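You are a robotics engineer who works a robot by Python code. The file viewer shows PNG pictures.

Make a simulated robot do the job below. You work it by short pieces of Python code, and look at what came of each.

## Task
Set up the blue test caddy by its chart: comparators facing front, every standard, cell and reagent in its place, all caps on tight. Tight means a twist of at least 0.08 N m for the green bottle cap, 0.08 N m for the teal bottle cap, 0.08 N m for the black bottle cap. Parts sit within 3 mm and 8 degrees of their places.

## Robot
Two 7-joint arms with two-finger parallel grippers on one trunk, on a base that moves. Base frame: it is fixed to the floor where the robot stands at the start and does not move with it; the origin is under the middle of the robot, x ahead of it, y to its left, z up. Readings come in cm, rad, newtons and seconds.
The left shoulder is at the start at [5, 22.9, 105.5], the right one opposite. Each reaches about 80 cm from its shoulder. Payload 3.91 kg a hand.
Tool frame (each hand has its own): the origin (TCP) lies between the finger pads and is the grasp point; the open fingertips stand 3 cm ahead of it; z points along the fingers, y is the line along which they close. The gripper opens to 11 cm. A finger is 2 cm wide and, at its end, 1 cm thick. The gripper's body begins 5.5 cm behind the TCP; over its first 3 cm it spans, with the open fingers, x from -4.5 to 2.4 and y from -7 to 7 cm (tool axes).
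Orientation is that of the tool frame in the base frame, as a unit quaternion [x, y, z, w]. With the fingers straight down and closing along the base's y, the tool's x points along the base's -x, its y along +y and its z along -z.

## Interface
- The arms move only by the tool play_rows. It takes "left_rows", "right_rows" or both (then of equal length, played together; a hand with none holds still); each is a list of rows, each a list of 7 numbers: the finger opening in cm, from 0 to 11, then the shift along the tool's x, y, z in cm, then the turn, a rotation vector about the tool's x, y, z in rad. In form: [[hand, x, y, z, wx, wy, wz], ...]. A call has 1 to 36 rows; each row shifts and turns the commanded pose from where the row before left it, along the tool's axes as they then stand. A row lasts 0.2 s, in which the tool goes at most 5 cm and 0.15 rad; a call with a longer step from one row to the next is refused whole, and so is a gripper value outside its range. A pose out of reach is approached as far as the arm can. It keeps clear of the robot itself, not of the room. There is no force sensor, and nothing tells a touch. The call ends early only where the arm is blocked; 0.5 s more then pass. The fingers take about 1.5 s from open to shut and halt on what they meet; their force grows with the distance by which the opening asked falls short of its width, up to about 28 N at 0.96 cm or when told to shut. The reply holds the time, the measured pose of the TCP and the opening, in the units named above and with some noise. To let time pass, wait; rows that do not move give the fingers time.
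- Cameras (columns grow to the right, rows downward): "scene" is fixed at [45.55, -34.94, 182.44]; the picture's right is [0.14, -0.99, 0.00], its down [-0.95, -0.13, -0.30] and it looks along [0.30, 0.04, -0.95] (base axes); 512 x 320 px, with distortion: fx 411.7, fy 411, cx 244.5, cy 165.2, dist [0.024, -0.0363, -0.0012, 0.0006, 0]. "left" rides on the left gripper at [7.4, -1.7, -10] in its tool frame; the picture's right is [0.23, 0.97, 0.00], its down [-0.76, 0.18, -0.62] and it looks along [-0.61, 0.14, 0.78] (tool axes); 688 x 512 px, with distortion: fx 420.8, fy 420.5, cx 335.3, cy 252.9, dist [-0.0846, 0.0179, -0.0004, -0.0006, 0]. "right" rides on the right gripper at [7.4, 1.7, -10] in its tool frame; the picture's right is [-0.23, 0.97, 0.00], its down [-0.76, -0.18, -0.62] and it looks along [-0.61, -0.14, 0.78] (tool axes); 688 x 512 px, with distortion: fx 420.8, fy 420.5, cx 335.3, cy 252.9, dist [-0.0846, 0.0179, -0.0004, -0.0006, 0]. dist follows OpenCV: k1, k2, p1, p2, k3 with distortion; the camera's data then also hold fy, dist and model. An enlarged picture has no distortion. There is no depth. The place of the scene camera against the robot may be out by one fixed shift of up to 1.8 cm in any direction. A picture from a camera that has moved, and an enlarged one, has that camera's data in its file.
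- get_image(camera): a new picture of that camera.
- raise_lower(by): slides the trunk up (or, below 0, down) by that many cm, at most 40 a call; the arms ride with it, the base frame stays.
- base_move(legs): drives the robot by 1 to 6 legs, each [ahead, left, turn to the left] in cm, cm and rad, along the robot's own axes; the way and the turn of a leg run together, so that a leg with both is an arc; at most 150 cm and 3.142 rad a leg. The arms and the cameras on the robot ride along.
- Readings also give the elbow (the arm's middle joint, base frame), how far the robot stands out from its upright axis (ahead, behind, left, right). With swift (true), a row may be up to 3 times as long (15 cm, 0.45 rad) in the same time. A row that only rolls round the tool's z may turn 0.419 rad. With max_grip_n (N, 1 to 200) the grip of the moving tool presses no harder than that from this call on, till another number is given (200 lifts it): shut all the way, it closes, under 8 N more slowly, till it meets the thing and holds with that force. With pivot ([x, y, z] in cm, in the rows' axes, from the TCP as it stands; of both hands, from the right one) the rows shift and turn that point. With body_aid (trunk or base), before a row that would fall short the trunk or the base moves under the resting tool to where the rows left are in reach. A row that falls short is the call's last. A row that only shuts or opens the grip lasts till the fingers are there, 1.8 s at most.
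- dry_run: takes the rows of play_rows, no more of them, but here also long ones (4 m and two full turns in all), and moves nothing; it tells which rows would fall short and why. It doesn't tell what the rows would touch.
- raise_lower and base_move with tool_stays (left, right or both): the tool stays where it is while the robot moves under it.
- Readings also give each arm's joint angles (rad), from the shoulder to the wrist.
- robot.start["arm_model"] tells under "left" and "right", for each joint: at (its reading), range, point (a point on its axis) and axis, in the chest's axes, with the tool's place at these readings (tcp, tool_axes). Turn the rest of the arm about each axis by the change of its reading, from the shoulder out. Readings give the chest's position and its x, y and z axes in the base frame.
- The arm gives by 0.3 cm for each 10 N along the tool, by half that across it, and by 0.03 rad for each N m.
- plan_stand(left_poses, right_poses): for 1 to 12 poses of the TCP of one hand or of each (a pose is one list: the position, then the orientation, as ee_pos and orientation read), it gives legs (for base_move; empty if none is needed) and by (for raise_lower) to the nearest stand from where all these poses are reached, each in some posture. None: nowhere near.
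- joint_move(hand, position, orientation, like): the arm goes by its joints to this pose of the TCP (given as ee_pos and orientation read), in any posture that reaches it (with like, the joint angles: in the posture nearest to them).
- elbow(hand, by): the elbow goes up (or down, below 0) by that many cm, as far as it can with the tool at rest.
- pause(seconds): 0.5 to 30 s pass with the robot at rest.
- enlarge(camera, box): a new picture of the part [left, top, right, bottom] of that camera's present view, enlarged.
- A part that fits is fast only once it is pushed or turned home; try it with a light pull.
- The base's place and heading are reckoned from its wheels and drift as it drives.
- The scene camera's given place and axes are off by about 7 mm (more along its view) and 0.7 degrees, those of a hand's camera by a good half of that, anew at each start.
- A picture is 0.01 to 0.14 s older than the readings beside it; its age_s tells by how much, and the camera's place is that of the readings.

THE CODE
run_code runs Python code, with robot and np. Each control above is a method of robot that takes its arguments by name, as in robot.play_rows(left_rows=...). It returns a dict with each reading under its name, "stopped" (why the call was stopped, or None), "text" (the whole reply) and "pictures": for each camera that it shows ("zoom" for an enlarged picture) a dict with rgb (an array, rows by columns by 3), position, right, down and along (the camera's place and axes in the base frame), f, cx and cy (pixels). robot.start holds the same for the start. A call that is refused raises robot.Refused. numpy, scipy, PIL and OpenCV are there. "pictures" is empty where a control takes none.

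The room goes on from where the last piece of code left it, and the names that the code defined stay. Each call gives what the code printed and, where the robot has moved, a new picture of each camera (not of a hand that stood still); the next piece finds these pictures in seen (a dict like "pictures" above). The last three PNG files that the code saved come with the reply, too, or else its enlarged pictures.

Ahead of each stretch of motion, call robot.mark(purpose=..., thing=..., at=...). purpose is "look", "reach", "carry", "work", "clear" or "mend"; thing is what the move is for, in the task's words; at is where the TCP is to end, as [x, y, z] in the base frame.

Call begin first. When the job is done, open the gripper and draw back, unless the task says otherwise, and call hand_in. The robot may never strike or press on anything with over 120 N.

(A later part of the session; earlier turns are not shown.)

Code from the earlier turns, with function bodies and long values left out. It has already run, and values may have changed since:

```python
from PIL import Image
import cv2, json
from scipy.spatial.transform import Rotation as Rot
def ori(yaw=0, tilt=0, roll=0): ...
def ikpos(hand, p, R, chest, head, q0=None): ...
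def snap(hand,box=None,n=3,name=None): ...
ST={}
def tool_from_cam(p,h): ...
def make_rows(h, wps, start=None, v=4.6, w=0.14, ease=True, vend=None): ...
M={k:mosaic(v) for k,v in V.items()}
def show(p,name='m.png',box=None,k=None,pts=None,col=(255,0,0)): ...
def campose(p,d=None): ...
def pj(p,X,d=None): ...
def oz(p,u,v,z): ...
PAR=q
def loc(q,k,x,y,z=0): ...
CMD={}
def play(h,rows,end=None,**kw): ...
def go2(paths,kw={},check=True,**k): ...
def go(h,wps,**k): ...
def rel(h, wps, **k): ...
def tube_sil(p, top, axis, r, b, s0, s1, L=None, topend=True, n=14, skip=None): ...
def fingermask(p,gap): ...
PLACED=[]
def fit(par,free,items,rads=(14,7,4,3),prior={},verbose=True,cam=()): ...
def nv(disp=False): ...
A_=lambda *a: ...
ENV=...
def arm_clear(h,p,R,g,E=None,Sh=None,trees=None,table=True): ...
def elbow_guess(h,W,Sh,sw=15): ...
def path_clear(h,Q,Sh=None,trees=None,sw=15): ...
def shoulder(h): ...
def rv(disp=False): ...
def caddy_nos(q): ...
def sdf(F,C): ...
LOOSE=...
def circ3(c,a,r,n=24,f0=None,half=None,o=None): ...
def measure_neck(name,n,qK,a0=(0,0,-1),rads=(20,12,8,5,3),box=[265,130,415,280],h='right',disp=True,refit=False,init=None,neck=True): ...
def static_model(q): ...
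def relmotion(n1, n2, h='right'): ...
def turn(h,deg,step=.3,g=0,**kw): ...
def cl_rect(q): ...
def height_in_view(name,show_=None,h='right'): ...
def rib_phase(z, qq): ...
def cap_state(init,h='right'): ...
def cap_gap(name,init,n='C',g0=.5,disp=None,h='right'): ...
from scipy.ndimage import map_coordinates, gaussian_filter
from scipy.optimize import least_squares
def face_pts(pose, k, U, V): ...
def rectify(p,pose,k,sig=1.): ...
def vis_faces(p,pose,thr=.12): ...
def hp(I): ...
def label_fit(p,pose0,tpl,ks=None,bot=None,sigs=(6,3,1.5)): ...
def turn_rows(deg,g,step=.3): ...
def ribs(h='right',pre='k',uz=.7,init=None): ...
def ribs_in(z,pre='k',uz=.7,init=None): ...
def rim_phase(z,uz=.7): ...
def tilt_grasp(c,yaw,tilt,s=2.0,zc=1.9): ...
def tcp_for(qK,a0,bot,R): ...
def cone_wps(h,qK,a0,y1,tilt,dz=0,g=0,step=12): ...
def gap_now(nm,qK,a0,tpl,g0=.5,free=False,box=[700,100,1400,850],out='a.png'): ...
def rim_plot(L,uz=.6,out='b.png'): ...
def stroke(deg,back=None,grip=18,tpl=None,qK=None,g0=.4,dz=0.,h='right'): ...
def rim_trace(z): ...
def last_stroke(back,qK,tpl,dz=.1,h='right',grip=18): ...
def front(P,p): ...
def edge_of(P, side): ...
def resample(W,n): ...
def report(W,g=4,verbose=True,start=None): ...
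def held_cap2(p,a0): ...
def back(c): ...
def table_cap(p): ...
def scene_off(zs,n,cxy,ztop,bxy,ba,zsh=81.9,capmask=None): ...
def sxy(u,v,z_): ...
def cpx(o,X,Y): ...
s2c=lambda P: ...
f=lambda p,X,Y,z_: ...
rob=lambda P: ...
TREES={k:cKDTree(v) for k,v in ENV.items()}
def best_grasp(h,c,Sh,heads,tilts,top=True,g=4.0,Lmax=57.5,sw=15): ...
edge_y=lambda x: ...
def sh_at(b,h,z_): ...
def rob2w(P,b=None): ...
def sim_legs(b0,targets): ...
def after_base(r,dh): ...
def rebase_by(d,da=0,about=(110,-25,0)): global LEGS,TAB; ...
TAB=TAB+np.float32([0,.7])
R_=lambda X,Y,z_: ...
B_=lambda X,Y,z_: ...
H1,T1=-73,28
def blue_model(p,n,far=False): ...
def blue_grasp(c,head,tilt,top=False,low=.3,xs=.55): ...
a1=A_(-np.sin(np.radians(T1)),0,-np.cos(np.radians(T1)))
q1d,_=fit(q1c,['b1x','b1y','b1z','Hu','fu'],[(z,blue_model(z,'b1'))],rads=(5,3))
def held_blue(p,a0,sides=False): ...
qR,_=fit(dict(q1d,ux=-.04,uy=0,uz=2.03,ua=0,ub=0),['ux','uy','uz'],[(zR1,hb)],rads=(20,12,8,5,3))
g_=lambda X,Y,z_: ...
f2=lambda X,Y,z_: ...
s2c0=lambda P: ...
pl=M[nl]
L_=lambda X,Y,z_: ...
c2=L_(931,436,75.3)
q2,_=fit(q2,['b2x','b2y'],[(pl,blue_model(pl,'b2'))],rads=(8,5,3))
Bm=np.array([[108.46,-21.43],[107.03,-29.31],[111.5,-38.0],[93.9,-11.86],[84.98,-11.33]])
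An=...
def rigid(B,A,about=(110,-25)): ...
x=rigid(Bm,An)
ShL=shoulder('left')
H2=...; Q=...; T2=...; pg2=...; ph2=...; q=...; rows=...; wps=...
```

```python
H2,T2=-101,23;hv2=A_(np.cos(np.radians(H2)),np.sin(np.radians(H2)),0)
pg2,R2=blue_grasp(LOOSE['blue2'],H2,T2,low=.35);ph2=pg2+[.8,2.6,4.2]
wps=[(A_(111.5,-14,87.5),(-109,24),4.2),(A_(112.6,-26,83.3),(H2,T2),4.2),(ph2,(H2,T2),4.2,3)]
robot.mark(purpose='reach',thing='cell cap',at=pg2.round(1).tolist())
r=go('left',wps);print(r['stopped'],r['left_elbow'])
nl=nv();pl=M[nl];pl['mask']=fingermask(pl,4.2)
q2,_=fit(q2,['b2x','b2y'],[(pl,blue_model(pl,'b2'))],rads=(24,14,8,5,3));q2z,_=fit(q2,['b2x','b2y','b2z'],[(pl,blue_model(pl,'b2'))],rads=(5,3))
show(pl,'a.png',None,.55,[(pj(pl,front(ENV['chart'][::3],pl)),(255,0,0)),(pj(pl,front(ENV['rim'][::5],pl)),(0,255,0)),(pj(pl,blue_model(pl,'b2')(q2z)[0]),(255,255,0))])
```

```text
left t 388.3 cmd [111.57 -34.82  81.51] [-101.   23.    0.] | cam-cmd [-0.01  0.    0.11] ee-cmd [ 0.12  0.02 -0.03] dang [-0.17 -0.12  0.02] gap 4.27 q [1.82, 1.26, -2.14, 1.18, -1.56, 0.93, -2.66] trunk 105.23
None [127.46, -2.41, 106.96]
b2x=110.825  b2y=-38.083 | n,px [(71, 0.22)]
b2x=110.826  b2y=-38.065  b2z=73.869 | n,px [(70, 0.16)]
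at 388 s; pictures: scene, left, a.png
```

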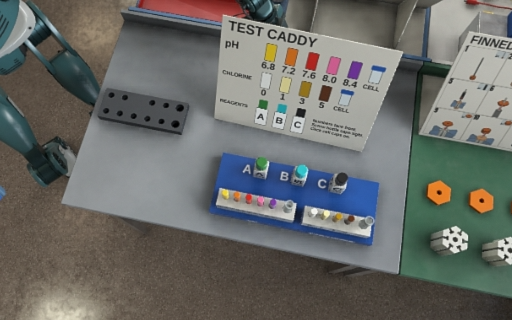

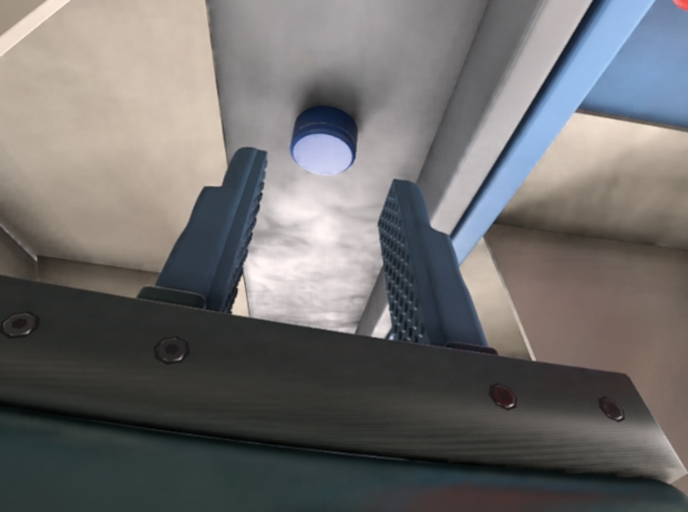

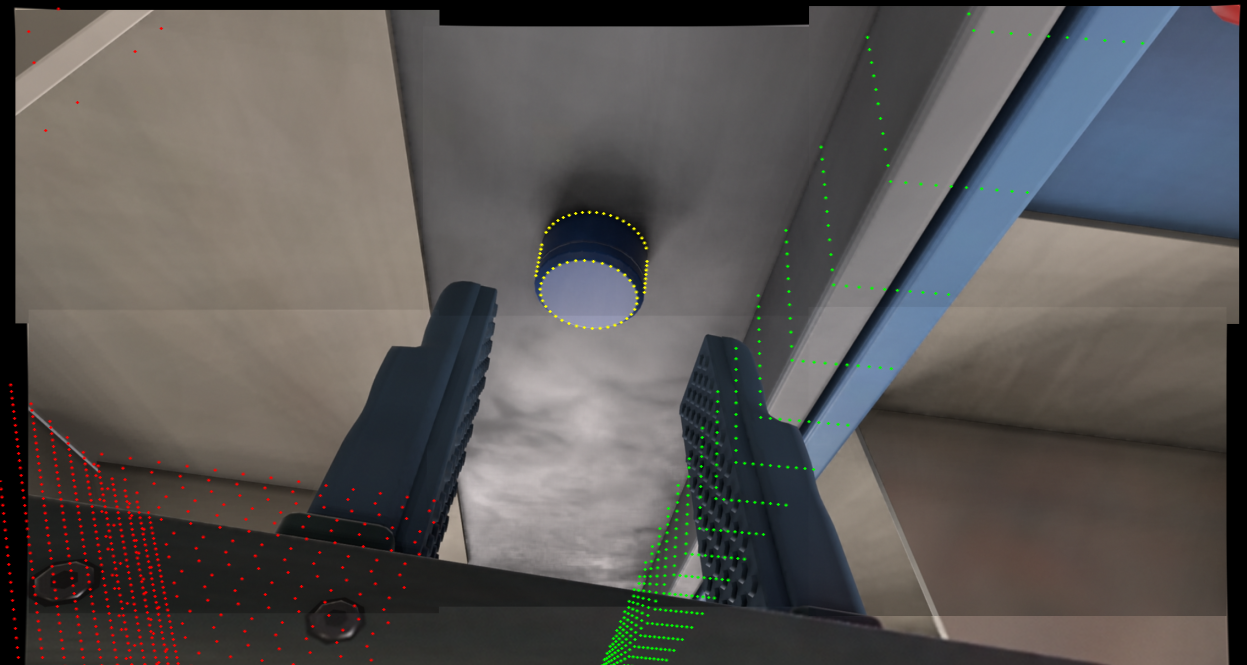

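```python
LOOSE['blue2']=A_(110.83,-38.07,73.87)
pg2,R2=blue_grasp(LOOSE['blue2'],H2,T2,low=.33,xs=.45)
r=go('left',[(pg2-hv2*.9+[.1,0,1.7],(H2,T2),4.2,2.5),(pg2,(H2,T2),4.1,1.2)])
a2=A_(-np.sin(np.radians(T2)),0,-np.cos(np.radians(T2)))
BOXL=[250,105,400,235]
z=snap('left',BOXL);z['mask']=fingermask(z,4.1)
q2b,_=fit(q2z,['b2x','b2y'],[(z,blue_model(z,'b2'))],rads=(30,20,12,8))
q2c,_=fit(q2b,['b2x','b2y','b2z'],[(z,blue_model(z,'b2'))],rads=(8,5,3))
q2d,_=fit(q2c,['b2x','b2y','b2z','Hu','fu'],[(z,blue_model(z,'b2'))],rads=(5,3))
tp,tR=tool_from_cam(z,'left');uL=tR.T@(A_(q2d['b2x'],q2d['b2y'],q2d['b2z']+q2d['Hu'])-tp);print('top in hand',uL.round(2),'tcp over cap base',round(tp[2]-q2d['b2z'],2))
show(z,'a.png',None,1.3,pj(z,blue_model(z,'b2')(q2d)[0]))
```

```text
left t 389.6 cmd [110.97 -37.33  77.31] [-101.   23.    0.] | cam-cmd [-0.05  0.08  0.04] ee-cmd [-0.01  0.02  0.1 ] dang [-0.32 -0.09  0.15] gap 4.03 q [1.64, 1.13, -2.11, 0.96, -1.41, 0.82, -2.77] trunk 105.23
b2x=110.823  b2y=-37.981 | n,px [(71, 0.72)]
b2x=110.816  b2y=-38.026  b2z=73.840 | n,px [(71, 0.42)]
b2x=110.822  b2y=-37.970  b2z=73.897  Hu=1.515  fu=1.279 | n,px [(71, 0.22)]
top in hand [0.09 0.04 2.07] tcp over cap base 3.45
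at 390 s; pictures: scene, left, a.png
```

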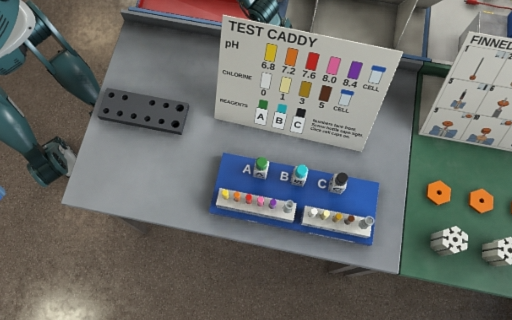

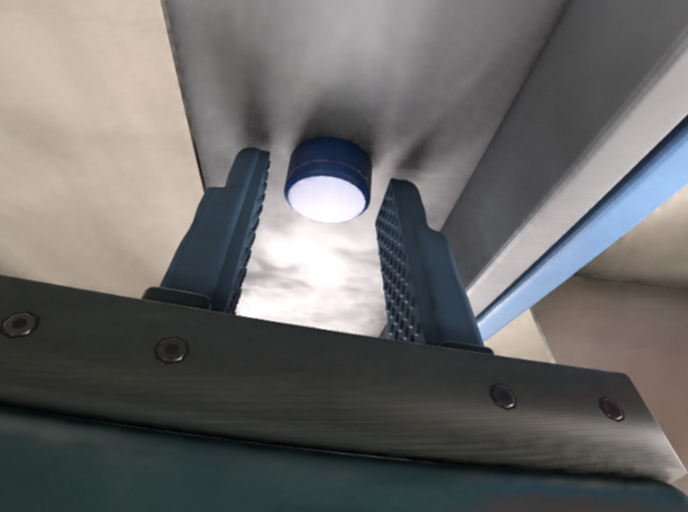

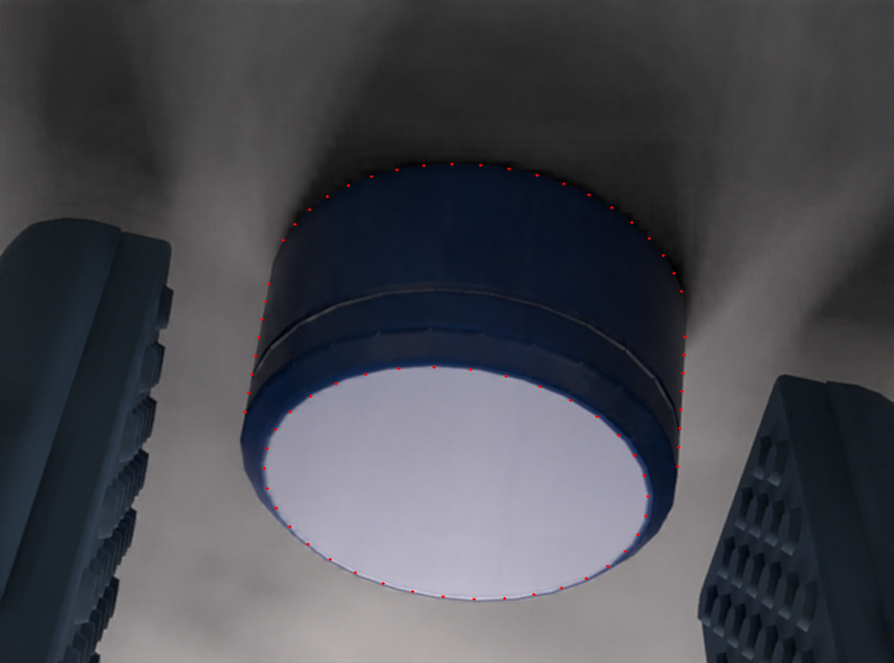

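```python
d_=CMD['left'][1].T@A_(0,0,-.1)
r=play('left',[[3.6,d_[0],.04,d_[2],0,0,0],[0,0,0,0,0,0,0]],max_grip_n=20)
zL1=snap('left',BOXL);hb=held_blue(zL1,a2)
qL,_=fit(dict(q2d,ux=.05,uy=0,uz=1.98,ua=0,ub=0),['ux','uy','uz'],[(zL1,hb)],rads=(20,12,8,5,3));qL2,_=fit(qL,['ux','uy','uz','ua','ub'],[(zL1,hb)],rads=(5,3))
top,a=hb.geom(qL);print((top-a*qL['Hu']).round(2),r['left_finger_gap'])
assert 2.7<r['left_finger_gap']<3
hdg=np.degrees(ST['robot x, y, heading'][2]);p0=CMD['left'][0];pL=rob2w([43,24,95])
wL=[(p0+[.5,1.4,3.0],(H2,T2),0,2.5),(A_(112.6,-26,83.5),(H2,T2),0),(A_(108.5,-11,89),(-112,T2),0),(pL,(hdg-10,T2),0)]
rl,_,QL=make_rows('left',wL,start=CMD['left']);QL[:,6]=2.85;c=path_clear('left',QL,ShL,TREES);print(len(rl),pL,c)
q=np.array(ST['left_joint angles']);J=[]
for q_ in QL: e,q=ikpos('left',q_[:3],ori(*q_[3:6]),ST['chest position'],ST['robot x, y, heading'][2],q);J.append(q)
print(np.max(J,0).round(2),np.min(J,0).round(2))
show(zL1,'a.png',None,1.3,pj(zL1,hb(qL)[0]))
```

```text
left t 390.8 cmd [111.01 -37.33  77.21] [-101.   23.    0.] | cam-cmd [-0.13  0.15 -0.04] ee-cmd [0.08 0.01 0.07] dang [-0.26  0.05  0.1 ] gap 2.77 q [1.63, 1.13, -2.11, 0.96, -1.41, 0.82, -2.77] trunk 105.23
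ux=0.020  uy=0.024  uz=1.944 | n,px [(53, 0.26)]
ux=0.017  uy=0.025  uz=1.949  ua=-0.152  ub=0.116 | n,px [(54, 0.2)]
[110.77 -37.92  73.86] 2.77
14 [88.97998937 -4.14077757 95.        ] {'chart': (2.5, 'body', 0), 'chart3': (4.9, 'wrist', 1), 'rim': (1.5, 'finger', 0), 'tray': (3.9, 'tip', 2), 'table': (7.5, 'body', 0)}
[ 2.04  1.78 -1.81  2.37 -1.41  1.46 -2.18] [ 1.63  1.13 -2.12  0.96 -1.92  0.82 -2.77]
at 391 s; pictures: scene, left, a.png
```

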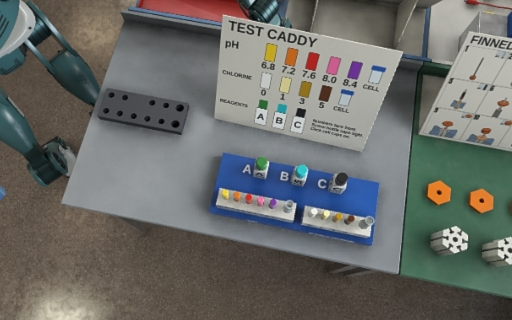

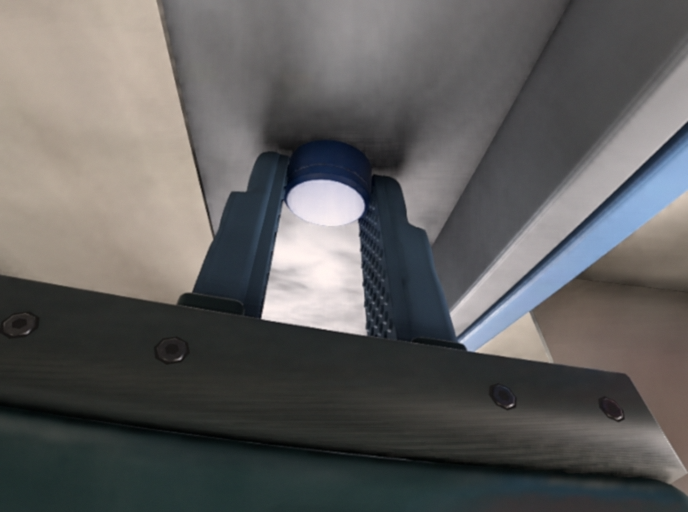

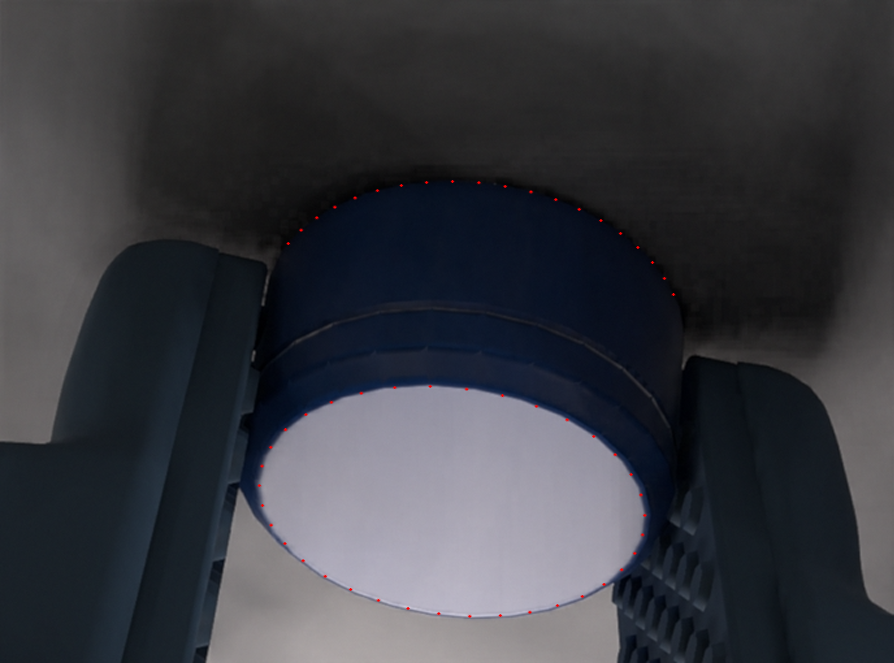

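```python
robot.mark(purpose='carry',thing='cell cap',at=pL.round(1).tolist())
r=go('left',wL);print(r['stopped'],r['stands out'])
assert r['stopped'] is None
legs=sim_legs(ST['robot x, y, heading'],[(36,50,-64),(26.5,-17,-26)])
b=np.array(ST['robot x, y, heading']);dm=99;hm=99
hands=[np.linalg.solve(Rot.from_euler('z',b[2]).as_matrix(),CMD[h][0]-[b[0],b[1],0]) for h in CMD]
for lg in legs:
    for i in range(60):
        th=b[2]+lg[2]/120;R2_=np.array([[np.cos(th),-np.sin(th)],[np.sin(th),np.cos(th)]]);b=b+np.r_[R2_@lg[:2],lg[2]]/60
        dm=min(dm,-cv2.pointPolygonTest(TAB,(float(b[0]),float(b[1])),True))
        for hp_ in hands: hm=min(hm,min(TREES[k].query(rob2w(hp_,b))[0] for k in('chart','AB','cells')))
print('centre to table',dm,'hands',hm,'cells',[c.round(1) for c,k in PLACED[-2:]])
```

```text
left t 394.2 cmd [88.98 -4.14 95.  ] [-141.26   23.      0.  ] | cam-cmd [-0.07  0.09 -0.16] ee-cmd [-0.02  0.06  0.02] dang [ 0.3   0.09 -0.05] gap 2.77 q [2.02, 1.13, -1.82, 2.19, -1.64, 1.34, -2.24] trunk 105.26
None [45.2, 29.5, 56.5, 52.2]
[  2.62 -67.34   1.17] end [36.  50.  -1.1] table 8.1 legs 14.9
[ 41.41 -55.1    0.66] end [ 26.5 -17.   -0.5] table 10.7 legs 7.2
centre to table 29.94475856749732 hands 13.423341027521648 cells [array([ 65.6, -42.4,  79.6]), array([ 64. , -61.4,  79.5])]
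at 394 s; pictures: scene, left
```

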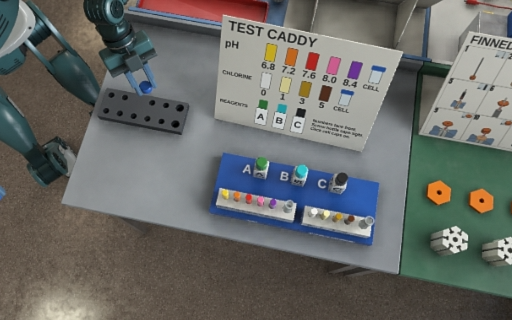

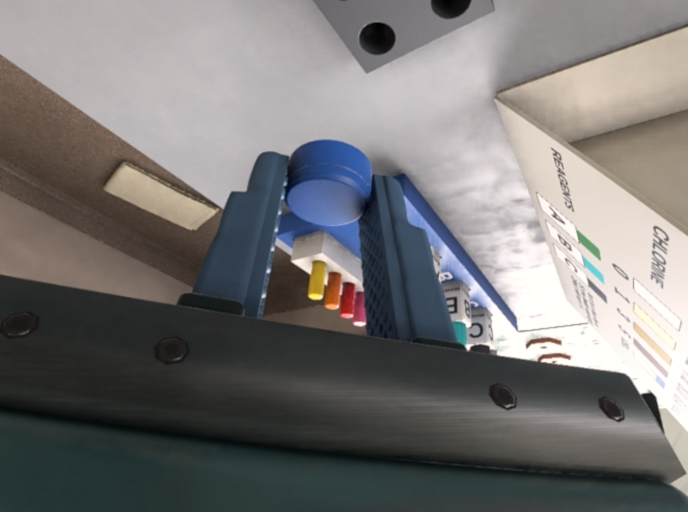

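```python
legs=sim_legs(ST['robot x, y, heading'],[(36,50,-64),(25,-17,-26)]);h0=ST['robot x, y, heading'][2]
robot.mark(purpose='carry',thing='cell cap',at=[65.5,-61.2,87.5])
r=robot.base_move(legs=legs);after_base(r,np.degrees(r['robot x, y, heading'][2]-h0))
nl=nv();nr=rv();pl,pr=M[nl],M[nr]
show(pl,'a.png',None,.5,pj(pl,front(caddy_nos(PAR)[0],pl)));show(pr,'b.png',None,.5,pj(pr,front(caddy_nos(PAR)[0],pr)))
```

```text
[  2.62 -67.34   1.17] end [36.  50.  -1.1] table 8.1 legs 14.9
[ 40.33 -56.18   0.66] end [ 25.  -17.   -0.5] table 12.2 legs 8.1
None 405.4 [25.15, -17.28, -0.445] [25.11, -17.33, 105.25] {'left': (array([ 74.1, -14.4,  94.9]), np.float64(-35.3)), 'right': (array([ 55.2, -51.6,  94.7]), np.float64(-30.9))}
at 405 s; pictures: scene, right, left, a.png, b.png
```

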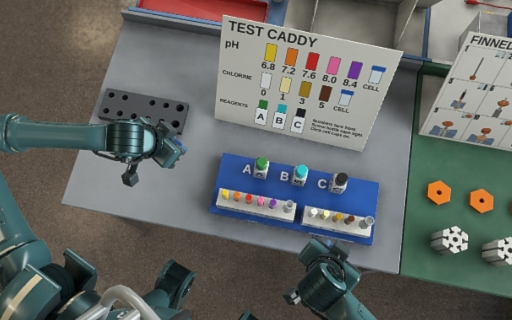

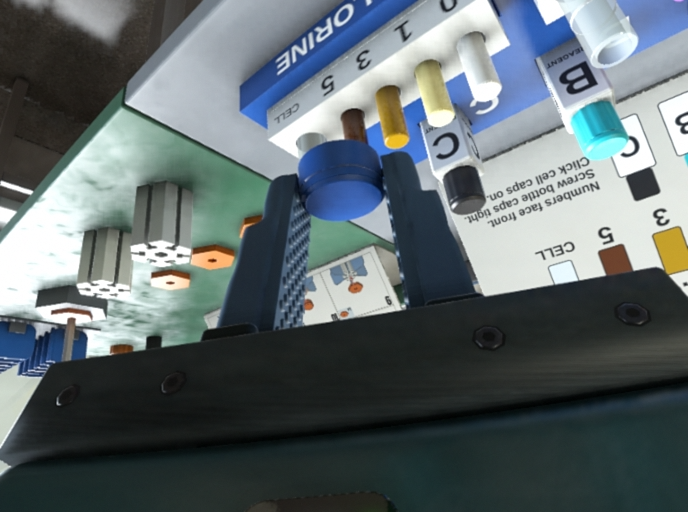

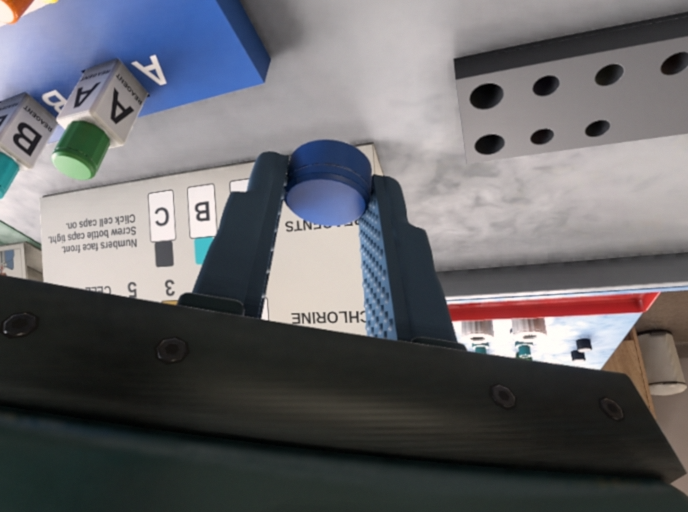

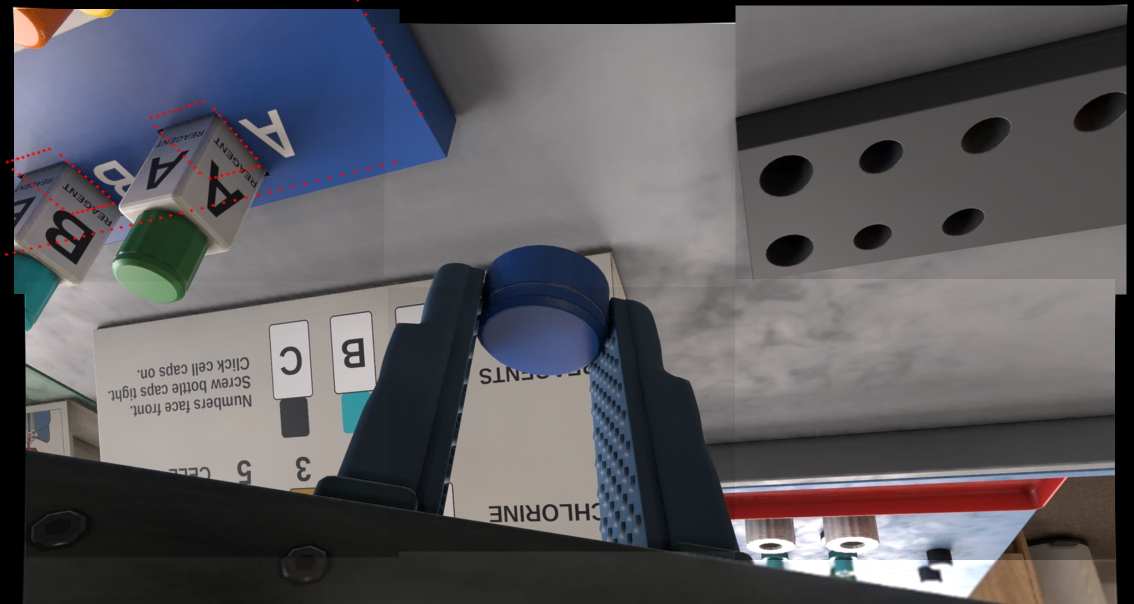

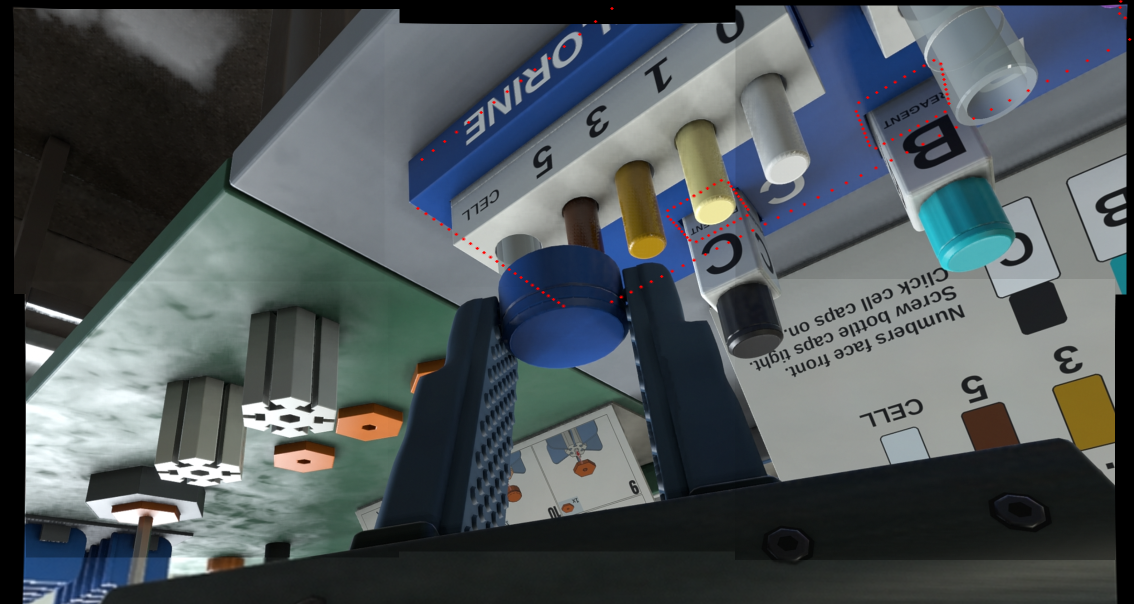

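```python
K=lambda u,v:np.array(loc(PAR,'k',u,v))[:2]
Bm=np.array([K(PAR['Lk']/2,-PAR['Wk']/2),K(-PAR['Lk']/2,PAR['Wk']/2),np.array(loc(PAR,'cl',PAR['Lc']/2,-PAR['Wc']/2))[:2],np.array(loc(PAR,'cl',-PAR['Lc']/2,PAR['Wc']/2))[:2]])
An=np.array([oz(pr,409/.5,203/.5,76.78)[:2],oz(pl,447/.5,156/.5,76.88)[:2],oz(pr,453/.5,244/.5,79.58)[:2],oz(pr,824/.5,94/.5,79.58)[:2]]);print(Bm.round(2),(An-Bm).round(2))
x=rigid(Bm,An);rebase_by(x[:2],x[2]);cP,cC=PLACED[-2][0].copy(),PLACED[-1][0].copy();cP[2]=cC[2]=85.1;print(cP,cC,PAR['ka'])
ShL,ShR=shoulder('left'),shoulder('right');print(ShL,ShR)
qR=dict(qR,Hu=1.51,ux=.03,uz=1.97,uy=-.02);qL=dict(qL,Hu=1.51)
def tcp_blue(q,a0,bot,R): return bot-R@(A_(q['ux'],q['uy'],q['uz'])-q['Hu']*a0)
HR,HL=5,-62
pHR=tcp_blue(qR,a1,cC+[0,0,2.2],ori(HR,T1));pHL=tcp_blue(qL,a2,cP+[0,0,2.2],ori(HL,T2));print(pHR,pHL)
def cam_px(h,p,R,P):
    c=M[nl] if h=='left' else M[nr];tp,tR=tool_from_cam(c,h);P=np.atleast_2d(P);return pj(c,((P-p)@R)@tR.T+tp)*688/c['rgb'].shape[1]
for w,hd_ in[(pHL+[0,0,4],-62),(pHL+[0,0,7],-62),(pHL+[1,3,7],-60),(pHL+[2,0,6],-55)]:
    print(w.round(1),hd_,cam_px('left',w,ori(hd_,T2),[cC,cC+[0,0,3.8],cP]).round(0).tolist())
for h,p_,R in[('right',pHR,ori(HR,T1)),('left',pHL,ori(HL,T2))]:
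    print(h,ikpos(h,p_,R,ST['chest position'],ST['robot x, y, heading'][2],np.array(ST[h+'_joint angles']))[1].round(2))
```

```text
[[ 59.56 -64.39]
 [ 79.63 -24.01]
 [ 61.14 -62.83]
 [ 66.99 -46.58]] [[ 1.44 -0.18]
 [ 0.29  0.14]
 [ 1.29 -0.22]
 [ 0.97 -0.15]]
[0.37 0.98 1.45] [-0.06 -0.1   0.06  0.07  0.05 -0.02 -0.04  0.05]
[ 66.39147492 -42.57150185  85.1       ] [ 65.29122906 -61.53136187  85.1       ] -93.58364601402944
[ 39.51001   1.16401 105.26732] [ 19.72899 -40.14301 105.23068]
[ 64.39453396 -61.58973613  90.5634909 ] [ 66.02187217 -41.92818581  90.60685554]
[ 66.  -41.9  94.6] -62 [[178.0, 220.0], [163.0, 262.0], [344.0, 73.0]]
[ 66.  -41.9  97.6] -62 [[189.0, 190.0], [175.0, 228.0], [349.0, 35.0]]
[ 67.  -38.9  97.6] -60 [[156.0, 195.0], [141.0, 233.0], [297.0, 60.0]]
[ 68.  -41.9  96.6] -55 [[131.0, 171.0], [112.0, 212.0], [317.0, 14.0]]
right [ 1.69  0.97 -1.66  1.75 -1.63  1.09 -2.86]
left [ 1.8   0.26 -1.74  1.7  -1.67  1.16 -2.29]
at 405 s; pictures: none, as the robot has not moved
```

```python
HR=-15;pHR=tcp_blue(qR,a1,cC+[0,0,2.2],ori(HR,T1));pWL=A_(67,-39.3,97.3)
wR=[(pHR+[-2,1.8,1.8],(HR-4,T1),0),(pHR,(HR,T1),0,2.5)];wL=[(pWL,(-60,T2),0)]
for h,w in(('right',wR),('left',wL)):
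    rows,_,Q=make_rows(h,w,start=CMD[h]);Q[:,6]=2.85;print(h,len(rows),path_clear(h,Q,shoulder(h),TREES))
robot.mark(purpose='carry',thing='cell cap',at=(pHR-[0,0,3.2]).round(1).tolist())
r=go2({'right':wR,'left':wL});print(r['stopped'])
def px(h,P):
    c=snap(h);return pj(c,np.atleast_2d(P))
def zoom_on(h,P,half=57,dv=0):
    u,v=px(h,P)[0];v+=dv;return snap(h,[u-half,v-half*.745,u+half,v+half*.745])
zr=snap('right',[245,55,445,235]);zl=zoom_on('left',cC+[0,0,1.2],62)
Image.fromarray(zr['rgb']).save('a.png');Image.fromarray(zl['rgb']).save('b.png')
```

```text
right 5 {'cells': (2.7, 'tip', 4)}
left 7 {}
right t 407.3 cmd [ 64.43 -61.28  90.56] [-15.  28.  -0.] | cam-cmd [ 0.07  0.09 -0.12] ee-cmd [0.18 0.05 0.12] dang [ 0.18  0.06 -0.1 ] gap 2.83 q [1.76, 0.92, -1.75, 1.81, -1.8, 1.15, -2.36] trunk 105.41
left t 407.3 cmd [ 67.  -39.3  97.3] [-60.  23.   0.] | cam-cmd [-0.19  0.2  -0.15] ee-cmd [-0.26  0.07 -0.06] dang [ 0.18 -0.1   0.05] gap 2.76 q [1.93, 0.34, -1.69, 1.74, -1.53, 1.24, -2.32] trunk 105.41
None
at 407 s; pictures: scene, right, left, a.png, b.png
```

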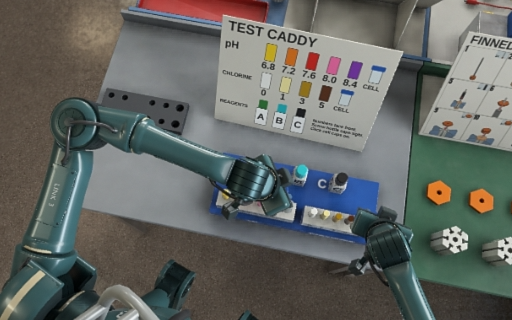

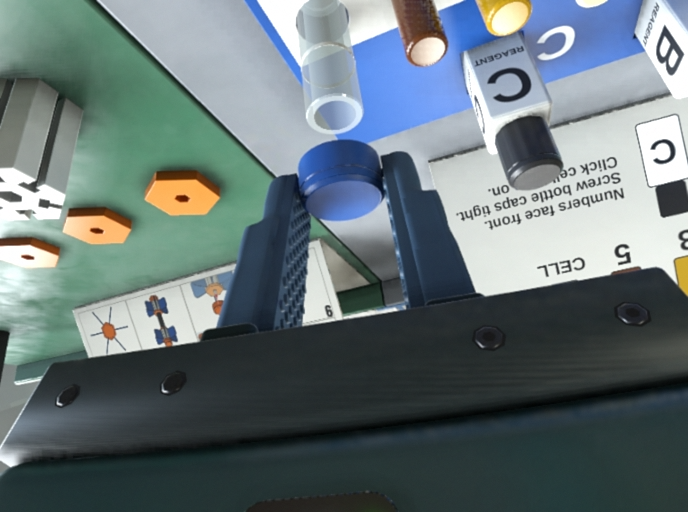

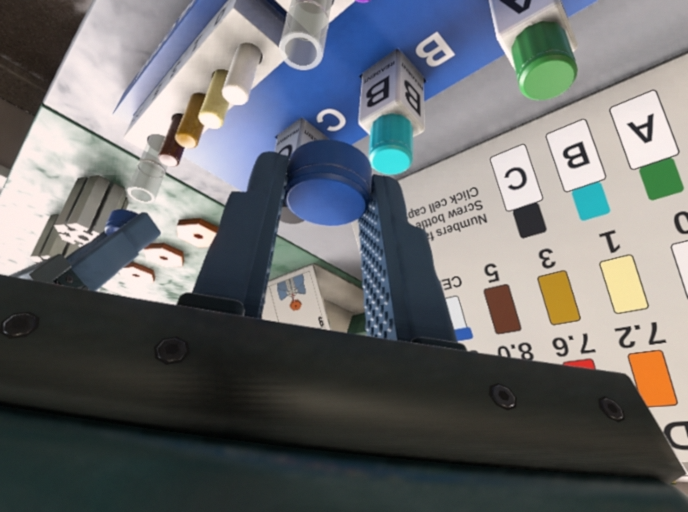

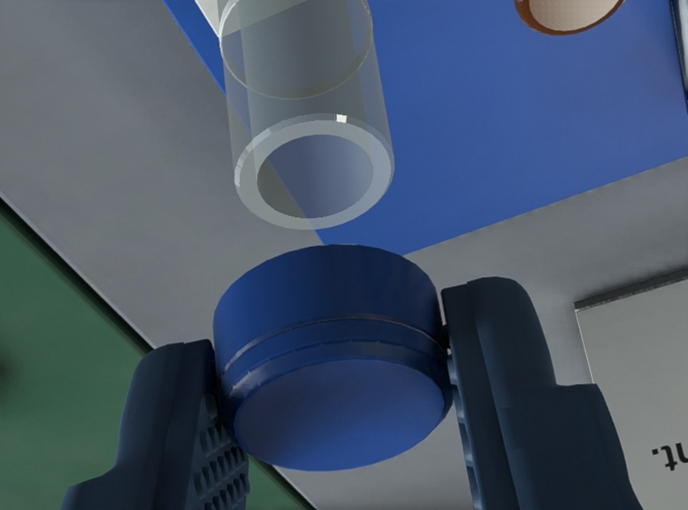

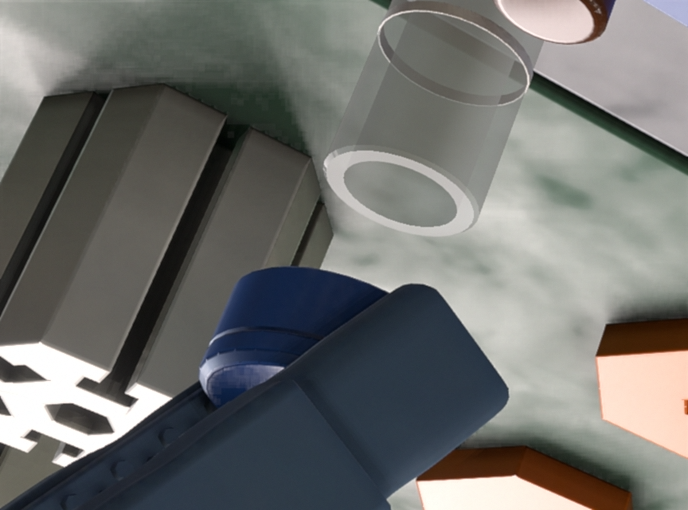

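```python
def rim_model(p,n,off=False,inner=True):
    def mf(q):
        o=campose(p)[0];up=A_(0,0,1.);c=A_(q[n+'x'],q[n+'y'],q[n+'z'])+(A_(q['ox'],q['oy'],q['oz']) if off else 0)
        parts=[circ3(c,up,q['rin'],36,o=o),circ3(c,up,q['rfl'],36,o=o)]
        return np.vstack([x for x,_ in parts]),np.vstack([t for _,t in parts])
    return mf
def cap_other(p,hb,half=(np.pi,1.4)):
    def mf(q):
        top,a=hb.geom(q);top=top+A_(q['ox'],q['oy'],q['oz']);o=campose(p)[0]
        parts=[circ3(top-a*q['Hu'],a,q['ru'],30,half[0],half[1],o),tube_sil(p,top,a,q['ru'],.05,.3,q['Hu']-.1,topend=False,n=10)]
        return np.vstack([x for x,_ in parts]),np.vstack([t for _,t in parts])
    return mf
def own_cap(p,a0):
    hb=held_blue(p,a0)
    def mf(q):
        top,a=hb.geom(q);o=campose(p)[0]
        parts=[circ3(top,a,q['fu'],14,0,1.,o),circ3(top-a*q['Hu'],a,q['ru'],24,np.pi,1.35,o),tube_sil(p,top,a,q['ru'],.05,q['Hu']-.45,q['Hu']-.05,topend=False,n=5)]
        return np.vstack([x for x,_ in parts]),np.vstack([t for _,t in parts])
    mf.geom=hb.geom;return mf
c0=oz(zr,315,174,85.1);print(c0,oz(zl,401,192,85.1))
qq=dict(qR,ccx=c0[0],ccy=c0[1],ccz=85.1,rin=.8,rfl=1.03,fu=1.29,ox=0,oy=0,oz=0)
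qq,_=fit(qq,['ccx','ccy'],[(zr,rim_model(zr,'cc'))],rads=(5,3))
qq_,_=fit(qq,['ccx','ccy','rin','rfl'],[(zr,rim_model(zr,'cc'))],rads=(4,3));qq.update(qq_)
oc=own_cap(zr,a1);qq,_=fit(qq,['ux','uy','uz','Hu','fu'],[(zr,oc)],rads=(6,4,3))
top,a=oc.geom(qq);print('own view: cap bottom',(top-a*qq['Hu']).round(2),np.degrees(a[:2]).round(2))
c1_=oz(zl,401,192,85.1);qq.update(ox=c1_[0]-qq['ccx'],oy=c1_[1]-qq['ccy'],oz=0)
qq,_=fit(qq,['ox','oy','oz'],[(zl,rim_model(zl,'cc',True))],rads=(6,4,3),prior=dict(oz=(.1,.1)))
show(zr,'a.png',None,1.3,[(pj(zr,rim_model(zr,'cc')(qq)[0]),(255,0,0)),(pj(zr,oc(qq)[0]),(0,255,0))])
show(zl,'b.png',None,1.3,[(pj(zl,rim_model(zl,'cc',True)(qq)[0]),(255,0,0)),(pj(zl,cap_other(zl,oc)(qq)[0]),(0,255,0))])
```

```text
[ 65.07302685 -61.19375713  85.1       ] [ 65.23181944 -61.29979256  85.1       ]
ccx=65.137  ccy=-61.242 | n,px [(67, 0.8)]
ccx=65.137  ccy=-61.228  rin=0.780  rfl=1.019 | n,px [(71, 0.1)]
ux=0.009  uy=-0.022  uz=2.039  Hu=1.497  fu=1.323 | n,px [(48, 0.15)]
own view: cap bottom [ 65.42 -61.46  87.14] [-0.03  0.1 ]
ox=0.029  oy=0.342  oz=0.288 | n,px [(70, 0.12)]
at 407 s; pictures: a.png, b.png
```

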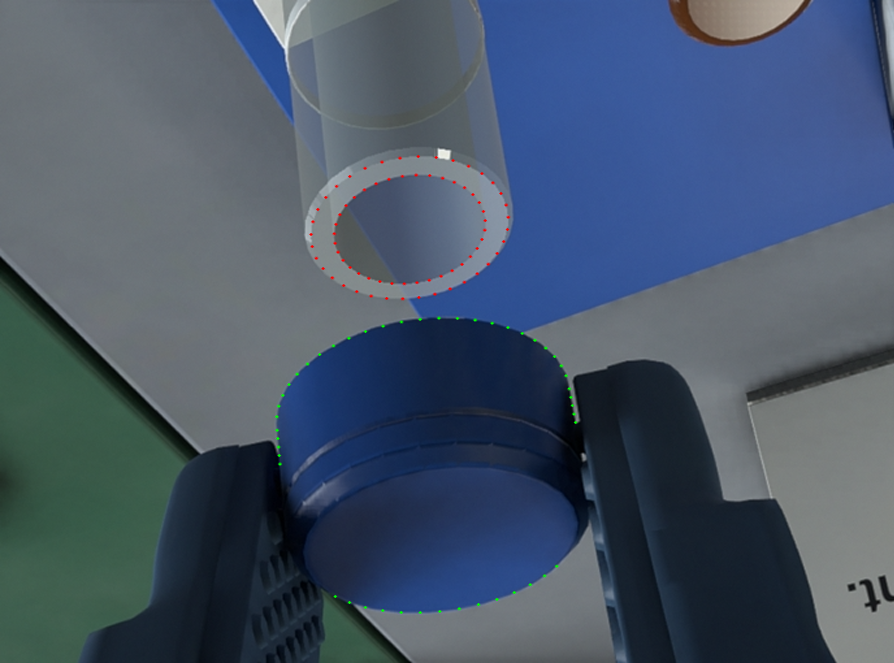

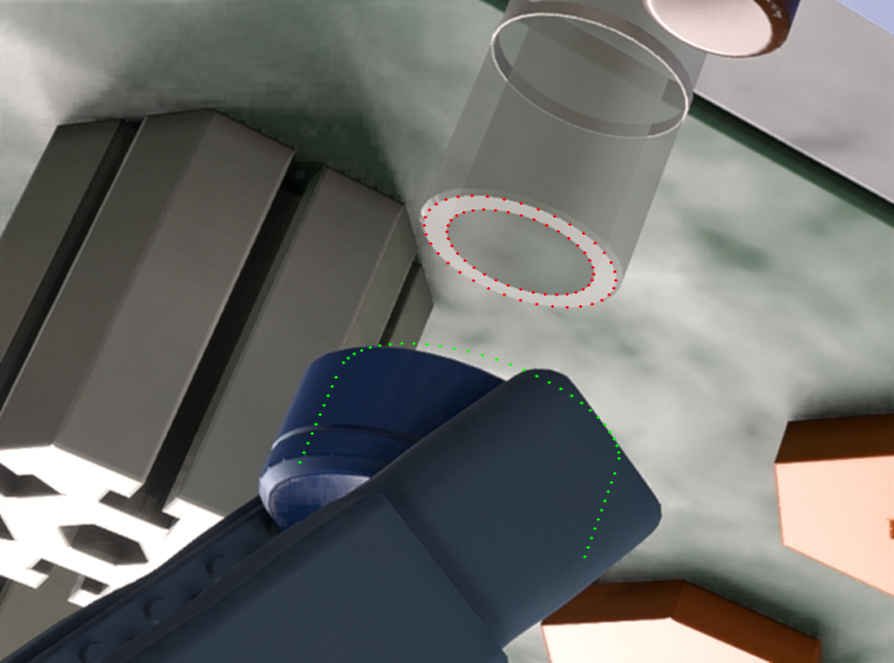

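```python
def polymask(p,pts,k=1.3):
    m=np.zeros(p['rgb'].shape[:2],np.uint8);cv2.fillPoly(m,[(np.array(pts)/k).astype(np.int32)],1);return m>0
zl['mask']=polymask(zl,[(492,372),(540,355),(590,370),(680,510),(500,663),(0,663),(0,640),(255,490),(275,520),(370,475)])
zl0=dict(zl);zl0.pop('mask')
def stereo(qq,zr,zl,zl0,n,a0,rads=(6,4,3),rim_own=True,free_extra=['rin','rfl']):
    oc=own_cap(zr,a0);items=[(zr,oc),(zl0,rim_model(zl0,n,True)),(zl,cap_other(zl,oc))]+([(zr,rim_model(zr,n))] if rim_own else [])
    q,_=fit(qq,['ux','uy','uz',n+'x',n+'y',n+'z','ox','oy','oz']+free_extra,items,rads=rads,prior=dict(ox=(0,.3),oy=(0,.3),oz=(.1,.15),uz=(qq['uz'],.1)))
    top,a=oc.geom(q);bot=top-a*q['Hu'];c=A_(q[n+'x'],q[n+'y'],q[n+'z']);print('cap bottom',bot.round(2),'rim',c.round(2),'d',(c-bot).round(2),'lean',np.degrees(a[:2]).round(2))
    show(zr,'a.png',None,1.2,[(pj(zr,rim_model(zr,n)(q)[0]),(255,0,0)),(pj(zr,oc(q)[0]),(0,255,0))])
    show(zl,'b.png',None,1.2,[(pj(zl,rim_model(zl,n,True)(q)[0]),(255,0,0)),(pj(zl,cap_other(zl,oc)(q)[0]),(0,255,0))])
    return q,c-bot
c0=oz(zr,315,173,84.87);c1_=oz(zl,401,192,85.0)
q0=dict(qq,ccx=c0[0],ccy=c0[1],ccz=84.87,rin=.797,rfl=1.04);q0,_=fit(q0,['ccx','ccy'],[(zr,rim_model(zr,'cc'))],rads=(5,3))
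q0.update(ox=c1_[0]-q0['ccx'],oy=c1_[1]-q0['ccy'],oz=.13);q0,_=fit(q0,['ox','oy'],[(zl0,rim_model(zl0,'cc',True))],rads=(6,4,3))
qS,d=stereo(q0,zr,zl,zl0,'cc',a1,rads=(12,8,5,3))
```

```text
ccx=65.373  ccy=-61.318 | n,px [(71, 0.1)]
ox=-0.103  oy=-0.216 | n,px [(70, 0.12)]
ux=0.013  uy=-0.021  uz=2.033  ccx=65.448  ccy=-61.347  ccz=84.798  ox=-0.159  oy=-0.308  oz=0.129  rin=0.802  rfl=1.048 | n,px [(48, 0.19), (70, 0.09), (27, 0.23), (71, 0.13)]
cap bottom [ 65.41 -61.45  87.14] rim [ 65.45 -61.35  84.8 ] d [ 0.04  0.11 -2.34] lean [-0.03  0.1 ]
at 407 s; pictures: a.png, b.png
```

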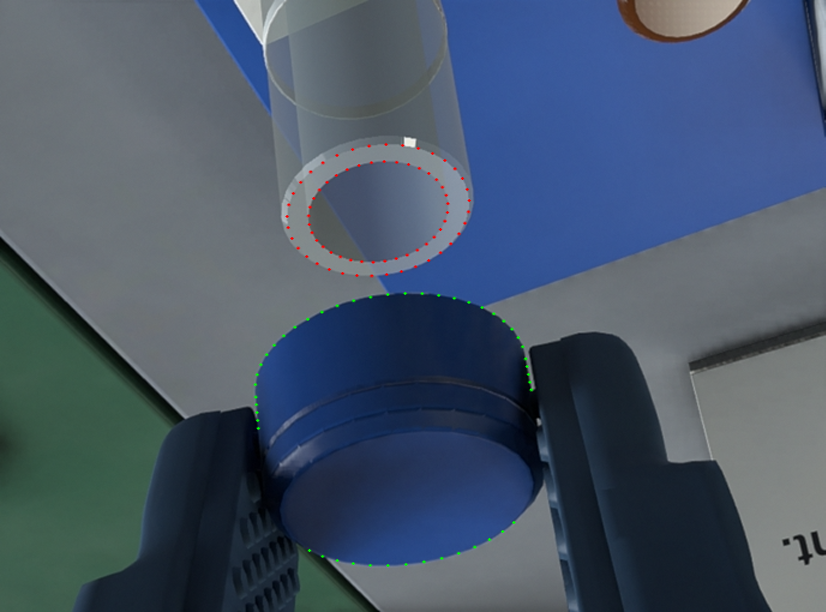

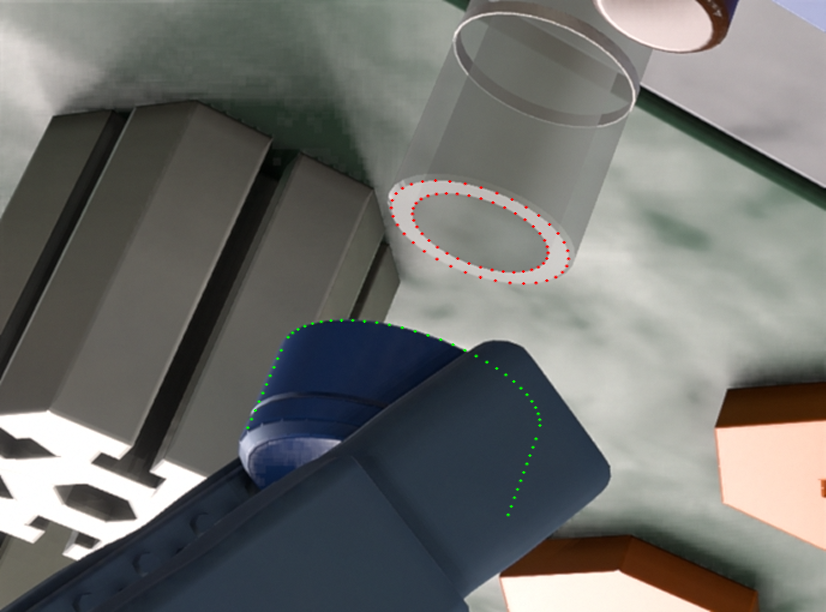

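```python
zr2=snap('right',[260,0,410,150]);zl2=zoom_on('left',cC+[0,0,-1.4],50)
def ring_model(p,n,off=False):
    def mf(q):
        o=campose(p)[0];c=A_(q[n+'x']+q['lx'],q[n+'y']+q['ly'],q[n+'z']-q['D'])+(A_(q['ox'],q['oy'],q['oz']) if off else 0)
        return circ3(c,A_(0,0,1.),q['rg'],48,o=o)
    return mf
cr=oz(zr,295,35,82.6);print(cr)
show(zr2,'a.png',None,1.3,[(pj(zr2,ring_model(zr2,'cc')(dict(qS,lx=0,ly=0,D=D,rg=1.1))[0]),c) for D,c in[(2.2,(255,0,0)),(2.6,(0,255,0))]])
show(zl2,'b.png',None,1.3,[(pj(zl2,ring_model(zl2,'cc',True)(dict(qS,lx=0,ly=0,D=D,rg=1.1))[0]),c) for D,c in[(2.2,(255,0,0)),(2.6,(0,255,0))]])
```

```text
[ 65.00623112 -61.18411374  82.6       ]
at 407 s; pictures: a.png, b.png
```

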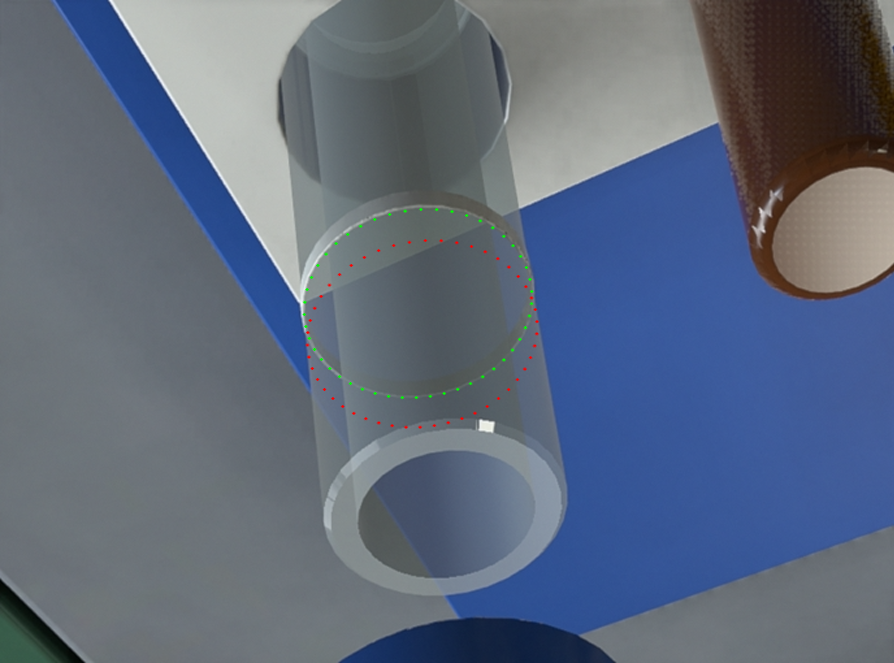

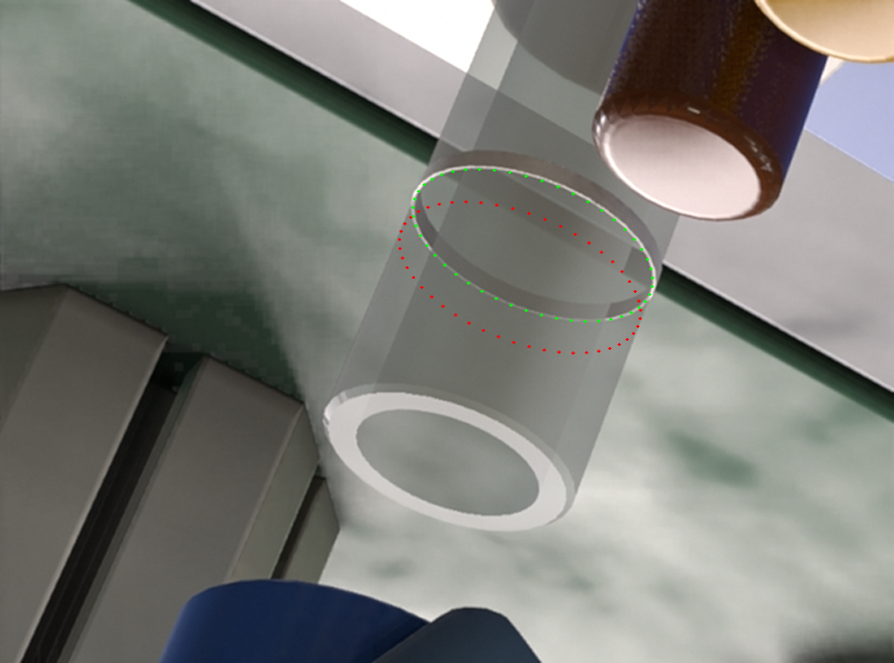

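```python
r=rel('right',[((.04,.11,-2.02),0,0,1.)])
def bright_ring(p,n,q,off=False,rad=7,arc=None):
    # the ring's top edge is a thin bright line: take ridge points along it
    mf=ring_model(p,n,off);P,T=mf(q);uv=pj(p,P);t=pj(p,P+.01*T)-uv;t/=np.linalg.norm(t,axis=1)[:,None];nn=np.c_[-t[:,1],t[:,0]]
    g=p['rgb'].astype(float).mean(2);g=gaussian_filter(g,.8)-gaussian_filter(g,2.5);s=np.arange(-rad,rad+.1,.25)
    S=np.array([map_coordinates(g,[uv[:,1]+k*nn[:,1],uv[:,0]+k*nn[:,0]],order=1) for k in s]);i=S.argmax(0);ok=(S.max(0)>2.5)&(i>0)&(i<len(s)-1)
    if p.get('mask') is not None:
        U=np.clip(uv.round().astype(int),0,[g.shape[1]-1,g.shape[0]-1]);ok&=~p['mask'][U[:,1],U[:,0]]
    return uv+s[i][:,None]*nn,nn,ok
zr=snap('right',[255,75,425,230]);zl=zoom_on('left',cC+[0,0,-.7],55)
Image.fromarray(zr['rgb']).save('a.png')
q=dict(qS,lx=0,ly=0,D=2.62,rg=1.11);oc=own_cap(zr,a1)
show(zr,'a.png',None,1.2,[(pj(zr,ring_model(zr,'cc')(q)[0]),(255,0,0)),(pj(zr,oc(q)[0]),(0,255,0))])
show(zl,'b.png',None,1.2,[(pj(zl,ring_model(zl,'cc',True)(q)[0]),(255,0,0)),(pj(zl,cap_other(zl,oc)(q)[0]),(0,255,0))])
```

```text
right t 408.5 cmd [ 64.47 -61.17  88.54] [-15.  28.  -0.] | cam-cmd [0.02 0.15 0.17] ee-cmd [0.06 0.09 0.04] dang [ 0.25  0.08 -0.02] gap 2.83 q [1.72, 0.91, -1.76, 1.82, -1.85, 1.12, -2.34] trunk 105.4
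at 409 s; pictures: scene, right, a.png, b.png
```

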